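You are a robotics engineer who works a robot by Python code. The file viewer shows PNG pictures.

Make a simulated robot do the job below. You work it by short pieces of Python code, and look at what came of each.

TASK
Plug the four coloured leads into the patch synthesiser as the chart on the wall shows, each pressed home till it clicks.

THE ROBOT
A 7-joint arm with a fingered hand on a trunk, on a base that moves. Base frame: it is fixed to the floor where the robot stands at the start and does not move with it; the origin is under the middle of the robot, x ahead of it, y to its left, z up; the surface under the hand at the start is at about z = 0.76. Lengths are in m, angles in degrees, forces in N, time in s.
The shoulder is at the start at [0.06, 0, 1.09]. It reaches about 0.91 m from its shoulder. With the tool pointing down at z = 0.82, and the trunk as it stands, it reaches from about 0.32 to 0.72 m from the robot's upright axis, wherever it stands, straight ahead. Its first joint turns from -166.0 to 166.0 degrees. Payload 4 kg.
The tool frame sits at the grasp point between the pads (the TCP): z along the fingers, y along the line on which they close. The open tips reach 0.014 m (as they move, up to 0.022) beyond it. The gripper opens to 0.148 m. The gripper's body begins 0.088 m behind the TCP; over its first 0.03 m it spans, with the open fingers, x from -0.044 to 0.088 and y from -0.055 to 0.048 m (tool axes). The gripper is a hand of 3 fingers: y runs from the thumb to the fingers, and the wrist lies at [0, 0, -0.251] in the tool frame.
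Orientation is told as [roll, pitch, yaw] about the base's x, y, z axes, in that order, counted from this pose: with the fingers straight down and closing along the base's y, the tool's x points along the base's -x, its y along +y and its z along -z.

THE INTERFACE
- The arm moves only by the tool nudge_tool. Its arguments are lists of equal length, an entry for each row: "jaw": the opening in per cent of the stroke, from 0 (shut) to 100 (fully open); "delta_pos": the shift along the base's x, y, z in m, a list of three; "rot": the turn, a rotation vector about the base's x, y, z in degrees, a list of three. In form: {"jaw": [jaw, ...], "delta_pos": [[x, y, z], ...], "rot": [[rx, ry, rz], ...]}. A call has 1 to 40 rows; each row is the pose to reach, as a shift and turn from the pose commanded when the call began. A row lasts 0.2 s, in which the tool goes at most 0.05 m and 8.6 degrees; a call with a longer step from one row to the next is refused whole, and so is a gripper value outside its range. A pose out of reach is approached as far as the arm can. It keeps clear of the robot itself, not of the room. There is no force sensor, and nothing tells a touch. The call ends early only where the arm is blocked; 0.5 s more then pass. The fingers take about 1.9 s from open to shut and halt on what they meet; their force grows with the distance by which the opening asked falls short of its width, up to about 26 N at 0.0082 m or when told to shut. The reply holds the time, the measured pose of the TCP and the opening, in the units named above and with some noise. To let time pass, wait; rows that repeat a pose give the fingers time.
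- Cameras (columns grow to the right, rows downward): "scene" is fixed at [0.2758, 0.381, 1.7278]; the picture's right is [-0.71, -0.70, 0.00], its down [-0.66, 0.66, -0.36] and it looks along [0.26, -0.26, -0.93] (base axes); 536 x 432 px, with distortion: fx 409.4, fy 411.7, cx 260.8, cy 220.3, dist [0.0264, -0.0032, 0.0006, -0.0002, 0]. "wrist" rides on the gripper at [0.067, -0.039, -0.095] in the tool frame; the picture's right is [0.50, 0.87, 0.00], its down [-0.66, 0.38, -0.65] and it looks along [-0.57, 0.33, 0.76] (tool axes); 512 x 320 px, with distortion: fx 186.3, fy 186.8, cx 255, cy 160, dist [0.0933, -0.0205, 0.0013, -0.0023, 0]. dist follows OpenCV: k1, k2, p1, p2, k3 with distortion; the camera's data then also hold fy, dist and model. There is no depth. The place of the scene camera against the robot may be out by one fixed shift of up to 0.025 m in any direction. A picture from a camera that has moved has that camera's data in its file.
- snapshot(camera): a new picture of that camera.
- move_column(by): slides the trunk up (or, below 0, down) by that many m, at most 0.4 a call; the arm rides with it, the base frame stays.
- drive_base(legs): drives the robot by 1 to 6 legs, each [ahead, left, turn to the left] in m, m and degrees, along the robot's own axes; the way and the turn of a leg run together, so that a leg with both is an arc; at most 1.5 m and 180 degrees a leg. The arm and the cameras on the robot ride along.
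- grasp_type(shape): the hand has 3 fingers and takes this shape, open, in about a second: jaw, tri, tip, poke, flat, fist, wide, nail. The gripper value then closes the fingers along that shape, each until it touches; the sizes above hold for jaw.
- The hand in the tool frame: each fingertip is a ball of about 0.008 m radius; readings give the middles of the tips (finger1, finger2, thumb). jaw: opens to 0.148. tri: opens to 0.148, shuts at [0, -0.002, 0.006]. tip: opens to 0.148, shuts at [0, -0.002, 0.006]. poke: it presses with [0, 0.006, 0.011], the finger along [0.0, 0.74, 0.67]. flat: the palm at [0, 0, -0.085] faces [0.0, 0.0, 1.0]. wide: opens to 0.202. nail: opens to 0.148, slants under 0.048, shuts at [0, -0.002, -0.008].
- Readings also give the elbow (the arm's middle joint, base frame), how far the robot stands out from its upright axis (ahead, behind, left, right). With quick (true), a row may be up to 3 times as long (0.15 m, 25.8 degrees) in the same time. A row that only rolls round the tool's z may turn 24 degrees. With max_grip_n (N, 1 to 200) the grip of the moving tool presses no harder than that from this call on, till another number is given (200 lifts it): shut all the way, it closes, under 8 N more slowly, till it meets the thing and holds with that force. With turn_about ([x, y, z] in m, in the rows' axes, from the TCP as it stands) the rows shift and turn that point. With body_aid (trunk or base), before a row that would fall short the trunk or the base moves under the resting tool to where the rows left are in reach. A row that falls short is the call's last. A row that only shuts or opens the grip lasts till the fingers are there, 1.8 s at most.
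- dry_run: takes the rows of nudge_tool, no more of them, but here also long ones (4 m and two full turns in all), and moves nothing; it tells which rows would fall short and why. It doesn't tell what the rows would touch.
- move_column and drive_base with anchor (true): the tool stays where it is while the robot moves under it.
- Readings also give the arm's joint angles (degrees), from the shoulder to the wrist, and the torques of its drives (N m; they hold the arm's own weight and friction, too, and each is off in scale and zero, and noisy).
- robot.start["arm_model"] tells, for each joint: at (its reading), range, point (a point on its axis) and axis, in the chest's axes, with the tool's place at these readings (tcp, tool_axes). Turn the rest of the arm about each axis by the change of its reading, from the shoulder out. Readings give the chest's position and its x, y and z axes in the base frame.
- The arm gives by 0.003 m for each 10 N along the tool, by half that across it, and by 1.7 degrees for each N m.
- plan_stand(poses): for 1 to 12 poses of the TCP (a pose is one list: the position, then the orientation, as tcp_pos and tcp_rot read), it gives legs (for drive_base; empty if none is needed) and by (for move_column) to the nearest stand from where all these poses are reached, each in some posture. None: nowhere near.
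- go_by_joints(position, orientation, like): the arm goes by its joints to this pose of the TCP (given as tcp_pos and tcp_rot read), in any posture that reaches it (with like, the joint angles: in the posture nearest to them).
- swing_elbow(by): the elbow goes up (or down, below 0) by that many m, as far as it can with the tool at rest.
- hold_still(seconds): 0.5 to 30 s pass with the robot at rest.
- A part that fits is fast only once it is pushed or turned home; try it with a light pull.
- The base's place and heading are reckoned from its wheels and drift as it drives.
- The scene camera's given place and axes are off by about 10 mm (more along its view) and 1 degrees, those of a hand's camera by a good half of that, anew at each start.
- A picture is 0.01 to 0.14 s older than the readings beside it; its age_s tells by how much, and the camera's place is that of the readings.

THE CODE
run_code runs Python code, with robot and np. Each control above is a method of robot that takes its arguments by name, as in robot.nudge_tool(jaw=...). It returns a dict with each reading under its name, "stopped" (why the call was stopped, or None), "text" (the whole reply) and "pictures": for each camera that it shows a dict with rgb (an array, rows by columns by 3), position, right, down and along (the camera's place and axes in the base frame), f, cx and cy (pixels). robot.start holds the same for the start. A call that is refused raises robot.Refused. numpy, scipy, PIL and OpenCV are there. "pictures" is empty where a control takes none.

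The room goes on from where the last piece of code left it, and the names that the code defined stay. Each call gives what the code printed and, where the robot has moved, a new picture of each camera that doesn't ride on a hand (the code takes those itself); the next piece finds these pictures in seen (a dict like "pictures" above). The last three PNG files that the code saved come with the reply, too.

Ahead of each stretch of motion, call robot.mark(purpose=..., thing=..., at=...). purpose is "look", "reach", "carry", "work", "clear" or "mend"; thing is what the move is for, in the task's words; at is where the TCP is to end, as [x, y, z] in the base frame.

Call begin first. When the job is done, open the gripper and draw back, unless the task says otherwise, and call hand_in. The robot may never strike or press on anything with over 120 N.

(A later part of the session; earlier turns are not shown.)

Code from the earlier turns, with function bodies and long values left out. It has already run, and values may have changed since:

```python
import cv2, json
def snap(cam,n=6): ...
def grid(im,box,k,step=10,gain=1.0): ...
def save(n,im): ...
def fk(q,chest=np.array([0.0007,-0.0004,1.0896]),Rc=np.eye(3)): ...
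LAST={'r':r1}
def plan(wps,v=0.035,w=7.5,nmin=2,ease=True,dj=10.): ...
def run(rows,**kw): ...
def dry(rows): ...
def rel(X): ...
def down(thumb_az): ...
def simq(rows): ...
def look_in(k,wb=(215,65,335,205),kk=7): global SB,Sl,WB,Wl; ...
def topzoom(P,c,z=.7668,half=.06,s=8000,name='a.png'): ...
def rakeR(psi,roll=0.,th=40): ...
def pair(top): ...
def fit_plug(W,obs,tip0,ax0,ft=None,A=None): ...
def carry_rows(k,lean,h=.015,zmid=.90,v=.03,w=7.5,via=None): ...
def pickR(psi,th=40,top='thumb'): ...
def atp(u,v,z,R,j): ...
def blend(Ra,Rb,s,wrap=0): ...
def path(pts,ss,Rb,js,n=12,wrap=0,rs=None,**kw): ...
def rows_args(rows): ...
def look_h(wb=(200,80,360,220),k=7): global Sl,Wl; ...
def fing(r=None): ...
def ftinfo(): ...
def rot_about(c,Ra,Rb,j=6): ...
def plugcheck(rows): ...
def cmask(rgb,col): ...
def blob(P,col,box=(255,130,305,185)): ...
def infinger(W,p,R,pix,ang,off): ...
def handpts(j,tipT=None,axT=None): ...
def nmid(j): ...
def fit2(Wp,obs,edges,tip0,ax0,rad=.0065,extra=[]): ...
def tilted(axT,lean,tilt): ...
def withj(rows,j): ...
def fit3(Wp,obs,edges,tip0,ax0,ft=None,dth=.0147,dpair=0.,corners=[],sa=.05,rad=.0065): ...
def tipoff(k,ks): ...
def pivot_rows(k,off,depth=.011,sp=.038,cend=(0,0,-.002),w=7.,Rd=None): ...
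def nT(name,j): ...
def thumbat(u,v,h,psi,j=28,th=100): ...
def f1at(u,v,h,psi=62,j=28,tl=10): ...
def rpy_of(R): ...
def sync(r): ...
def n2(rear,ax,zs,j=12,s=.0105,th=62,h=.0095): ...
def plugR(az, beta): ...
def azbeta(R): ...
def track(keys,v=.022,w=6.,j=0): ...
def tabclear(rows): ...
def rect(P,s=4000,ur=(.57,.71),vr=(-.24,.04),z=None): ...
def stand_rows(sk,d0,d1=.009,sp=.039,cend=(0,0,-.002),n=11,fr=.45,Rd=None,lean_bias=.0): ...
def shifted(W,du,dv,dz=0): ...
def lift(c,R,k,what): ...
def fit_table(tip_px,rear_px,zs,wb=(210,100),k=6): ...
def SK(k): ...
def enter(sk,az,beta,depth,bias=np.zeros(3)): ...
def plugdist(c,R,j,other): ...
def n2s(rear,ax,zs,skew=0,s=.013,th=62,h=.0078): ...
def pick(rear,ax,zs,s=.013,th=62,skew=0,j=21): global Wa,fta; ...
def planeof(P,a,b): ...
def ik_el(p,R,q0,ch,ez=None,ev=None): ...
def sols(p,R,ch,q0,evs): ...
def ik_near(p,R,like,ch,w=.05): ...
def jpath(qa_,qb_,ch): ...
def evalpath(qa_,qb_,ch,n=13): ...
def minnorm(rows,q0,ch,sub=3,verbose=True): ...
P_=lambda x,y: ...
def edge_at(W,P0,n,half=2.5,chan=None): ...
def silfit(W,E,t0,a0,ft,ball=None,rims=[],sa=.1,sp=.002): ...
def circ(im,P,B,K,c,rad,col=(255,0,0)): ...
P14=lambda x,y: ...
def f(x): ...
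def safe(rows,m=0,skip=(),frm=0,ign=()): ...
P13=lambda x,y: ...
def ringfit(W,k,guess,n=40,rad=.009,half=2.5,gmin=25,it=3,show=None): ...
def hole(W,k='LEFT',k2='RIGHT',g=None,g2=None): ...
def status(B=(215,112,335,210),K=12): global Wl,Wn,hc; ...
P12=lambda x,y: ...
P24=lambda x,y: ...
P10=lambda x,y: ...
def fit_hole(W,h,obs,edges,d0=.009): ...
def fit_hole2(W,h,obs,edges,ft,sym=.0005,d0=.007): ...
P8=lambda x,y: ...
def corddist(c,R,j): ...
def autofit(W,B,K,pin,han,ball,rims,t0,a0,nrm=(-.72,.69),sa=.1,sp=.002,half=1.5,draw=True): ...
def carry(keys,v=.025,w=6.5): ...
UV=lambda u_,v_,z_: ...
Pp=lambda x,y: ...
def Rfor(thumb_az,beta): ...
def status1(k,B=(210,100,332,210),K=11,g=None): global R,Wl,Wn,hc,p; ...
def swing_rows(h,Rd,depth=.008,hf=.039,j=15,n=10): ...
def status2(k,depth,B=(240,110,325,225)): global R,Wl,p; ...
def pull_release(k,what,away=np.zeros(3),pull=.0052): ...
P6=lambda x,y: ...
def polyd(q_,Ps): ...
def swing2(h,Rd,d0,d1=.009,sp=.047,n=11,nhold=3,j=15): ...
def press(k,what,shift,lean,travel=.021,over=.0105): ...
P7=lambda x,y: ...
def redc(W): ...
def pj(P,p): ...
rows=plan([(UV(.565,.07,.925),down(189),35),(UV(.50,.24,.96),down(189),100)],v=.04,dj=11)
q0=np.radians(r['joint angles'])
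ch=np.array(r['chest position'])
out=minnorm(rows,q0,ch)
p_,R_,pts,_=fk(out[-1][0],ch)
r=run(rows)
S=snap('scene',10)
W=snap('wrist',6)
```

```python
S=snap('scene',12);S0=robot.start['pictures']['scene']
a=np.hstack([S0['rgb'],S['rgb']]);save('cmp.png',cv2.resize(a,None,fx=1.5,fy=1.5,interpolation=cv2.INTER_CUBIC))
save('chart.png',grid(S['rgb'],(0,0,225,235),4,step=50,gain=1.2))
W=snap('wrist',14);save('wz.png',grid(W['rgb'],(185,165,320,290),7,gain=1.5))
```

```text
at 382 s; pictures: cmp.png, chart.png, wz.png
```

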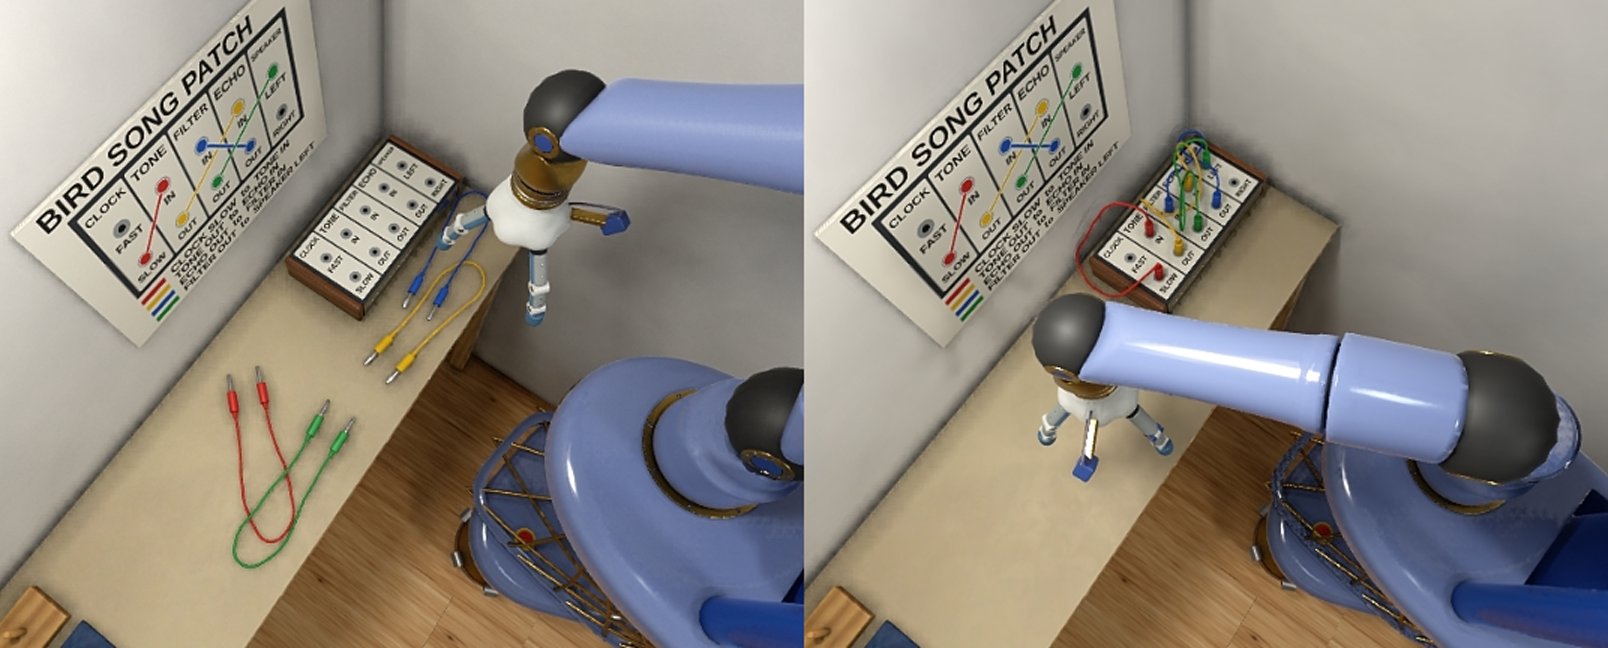

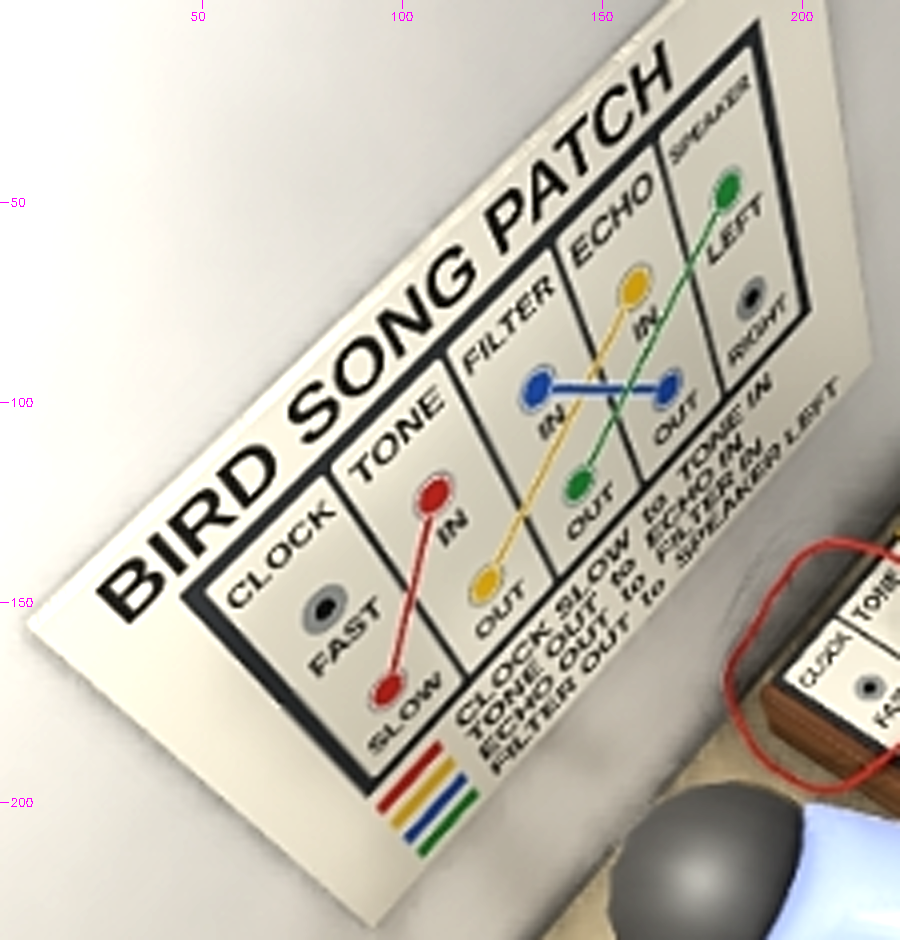

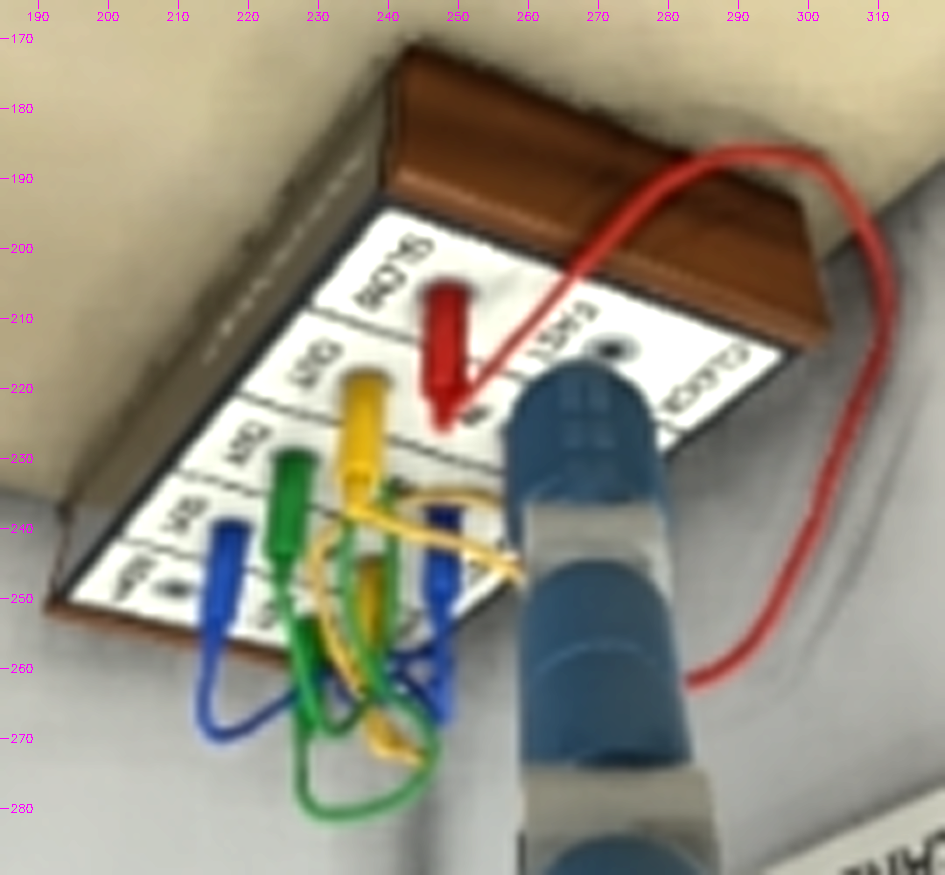

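Request:
hand_in()

```text
Handed in.
```

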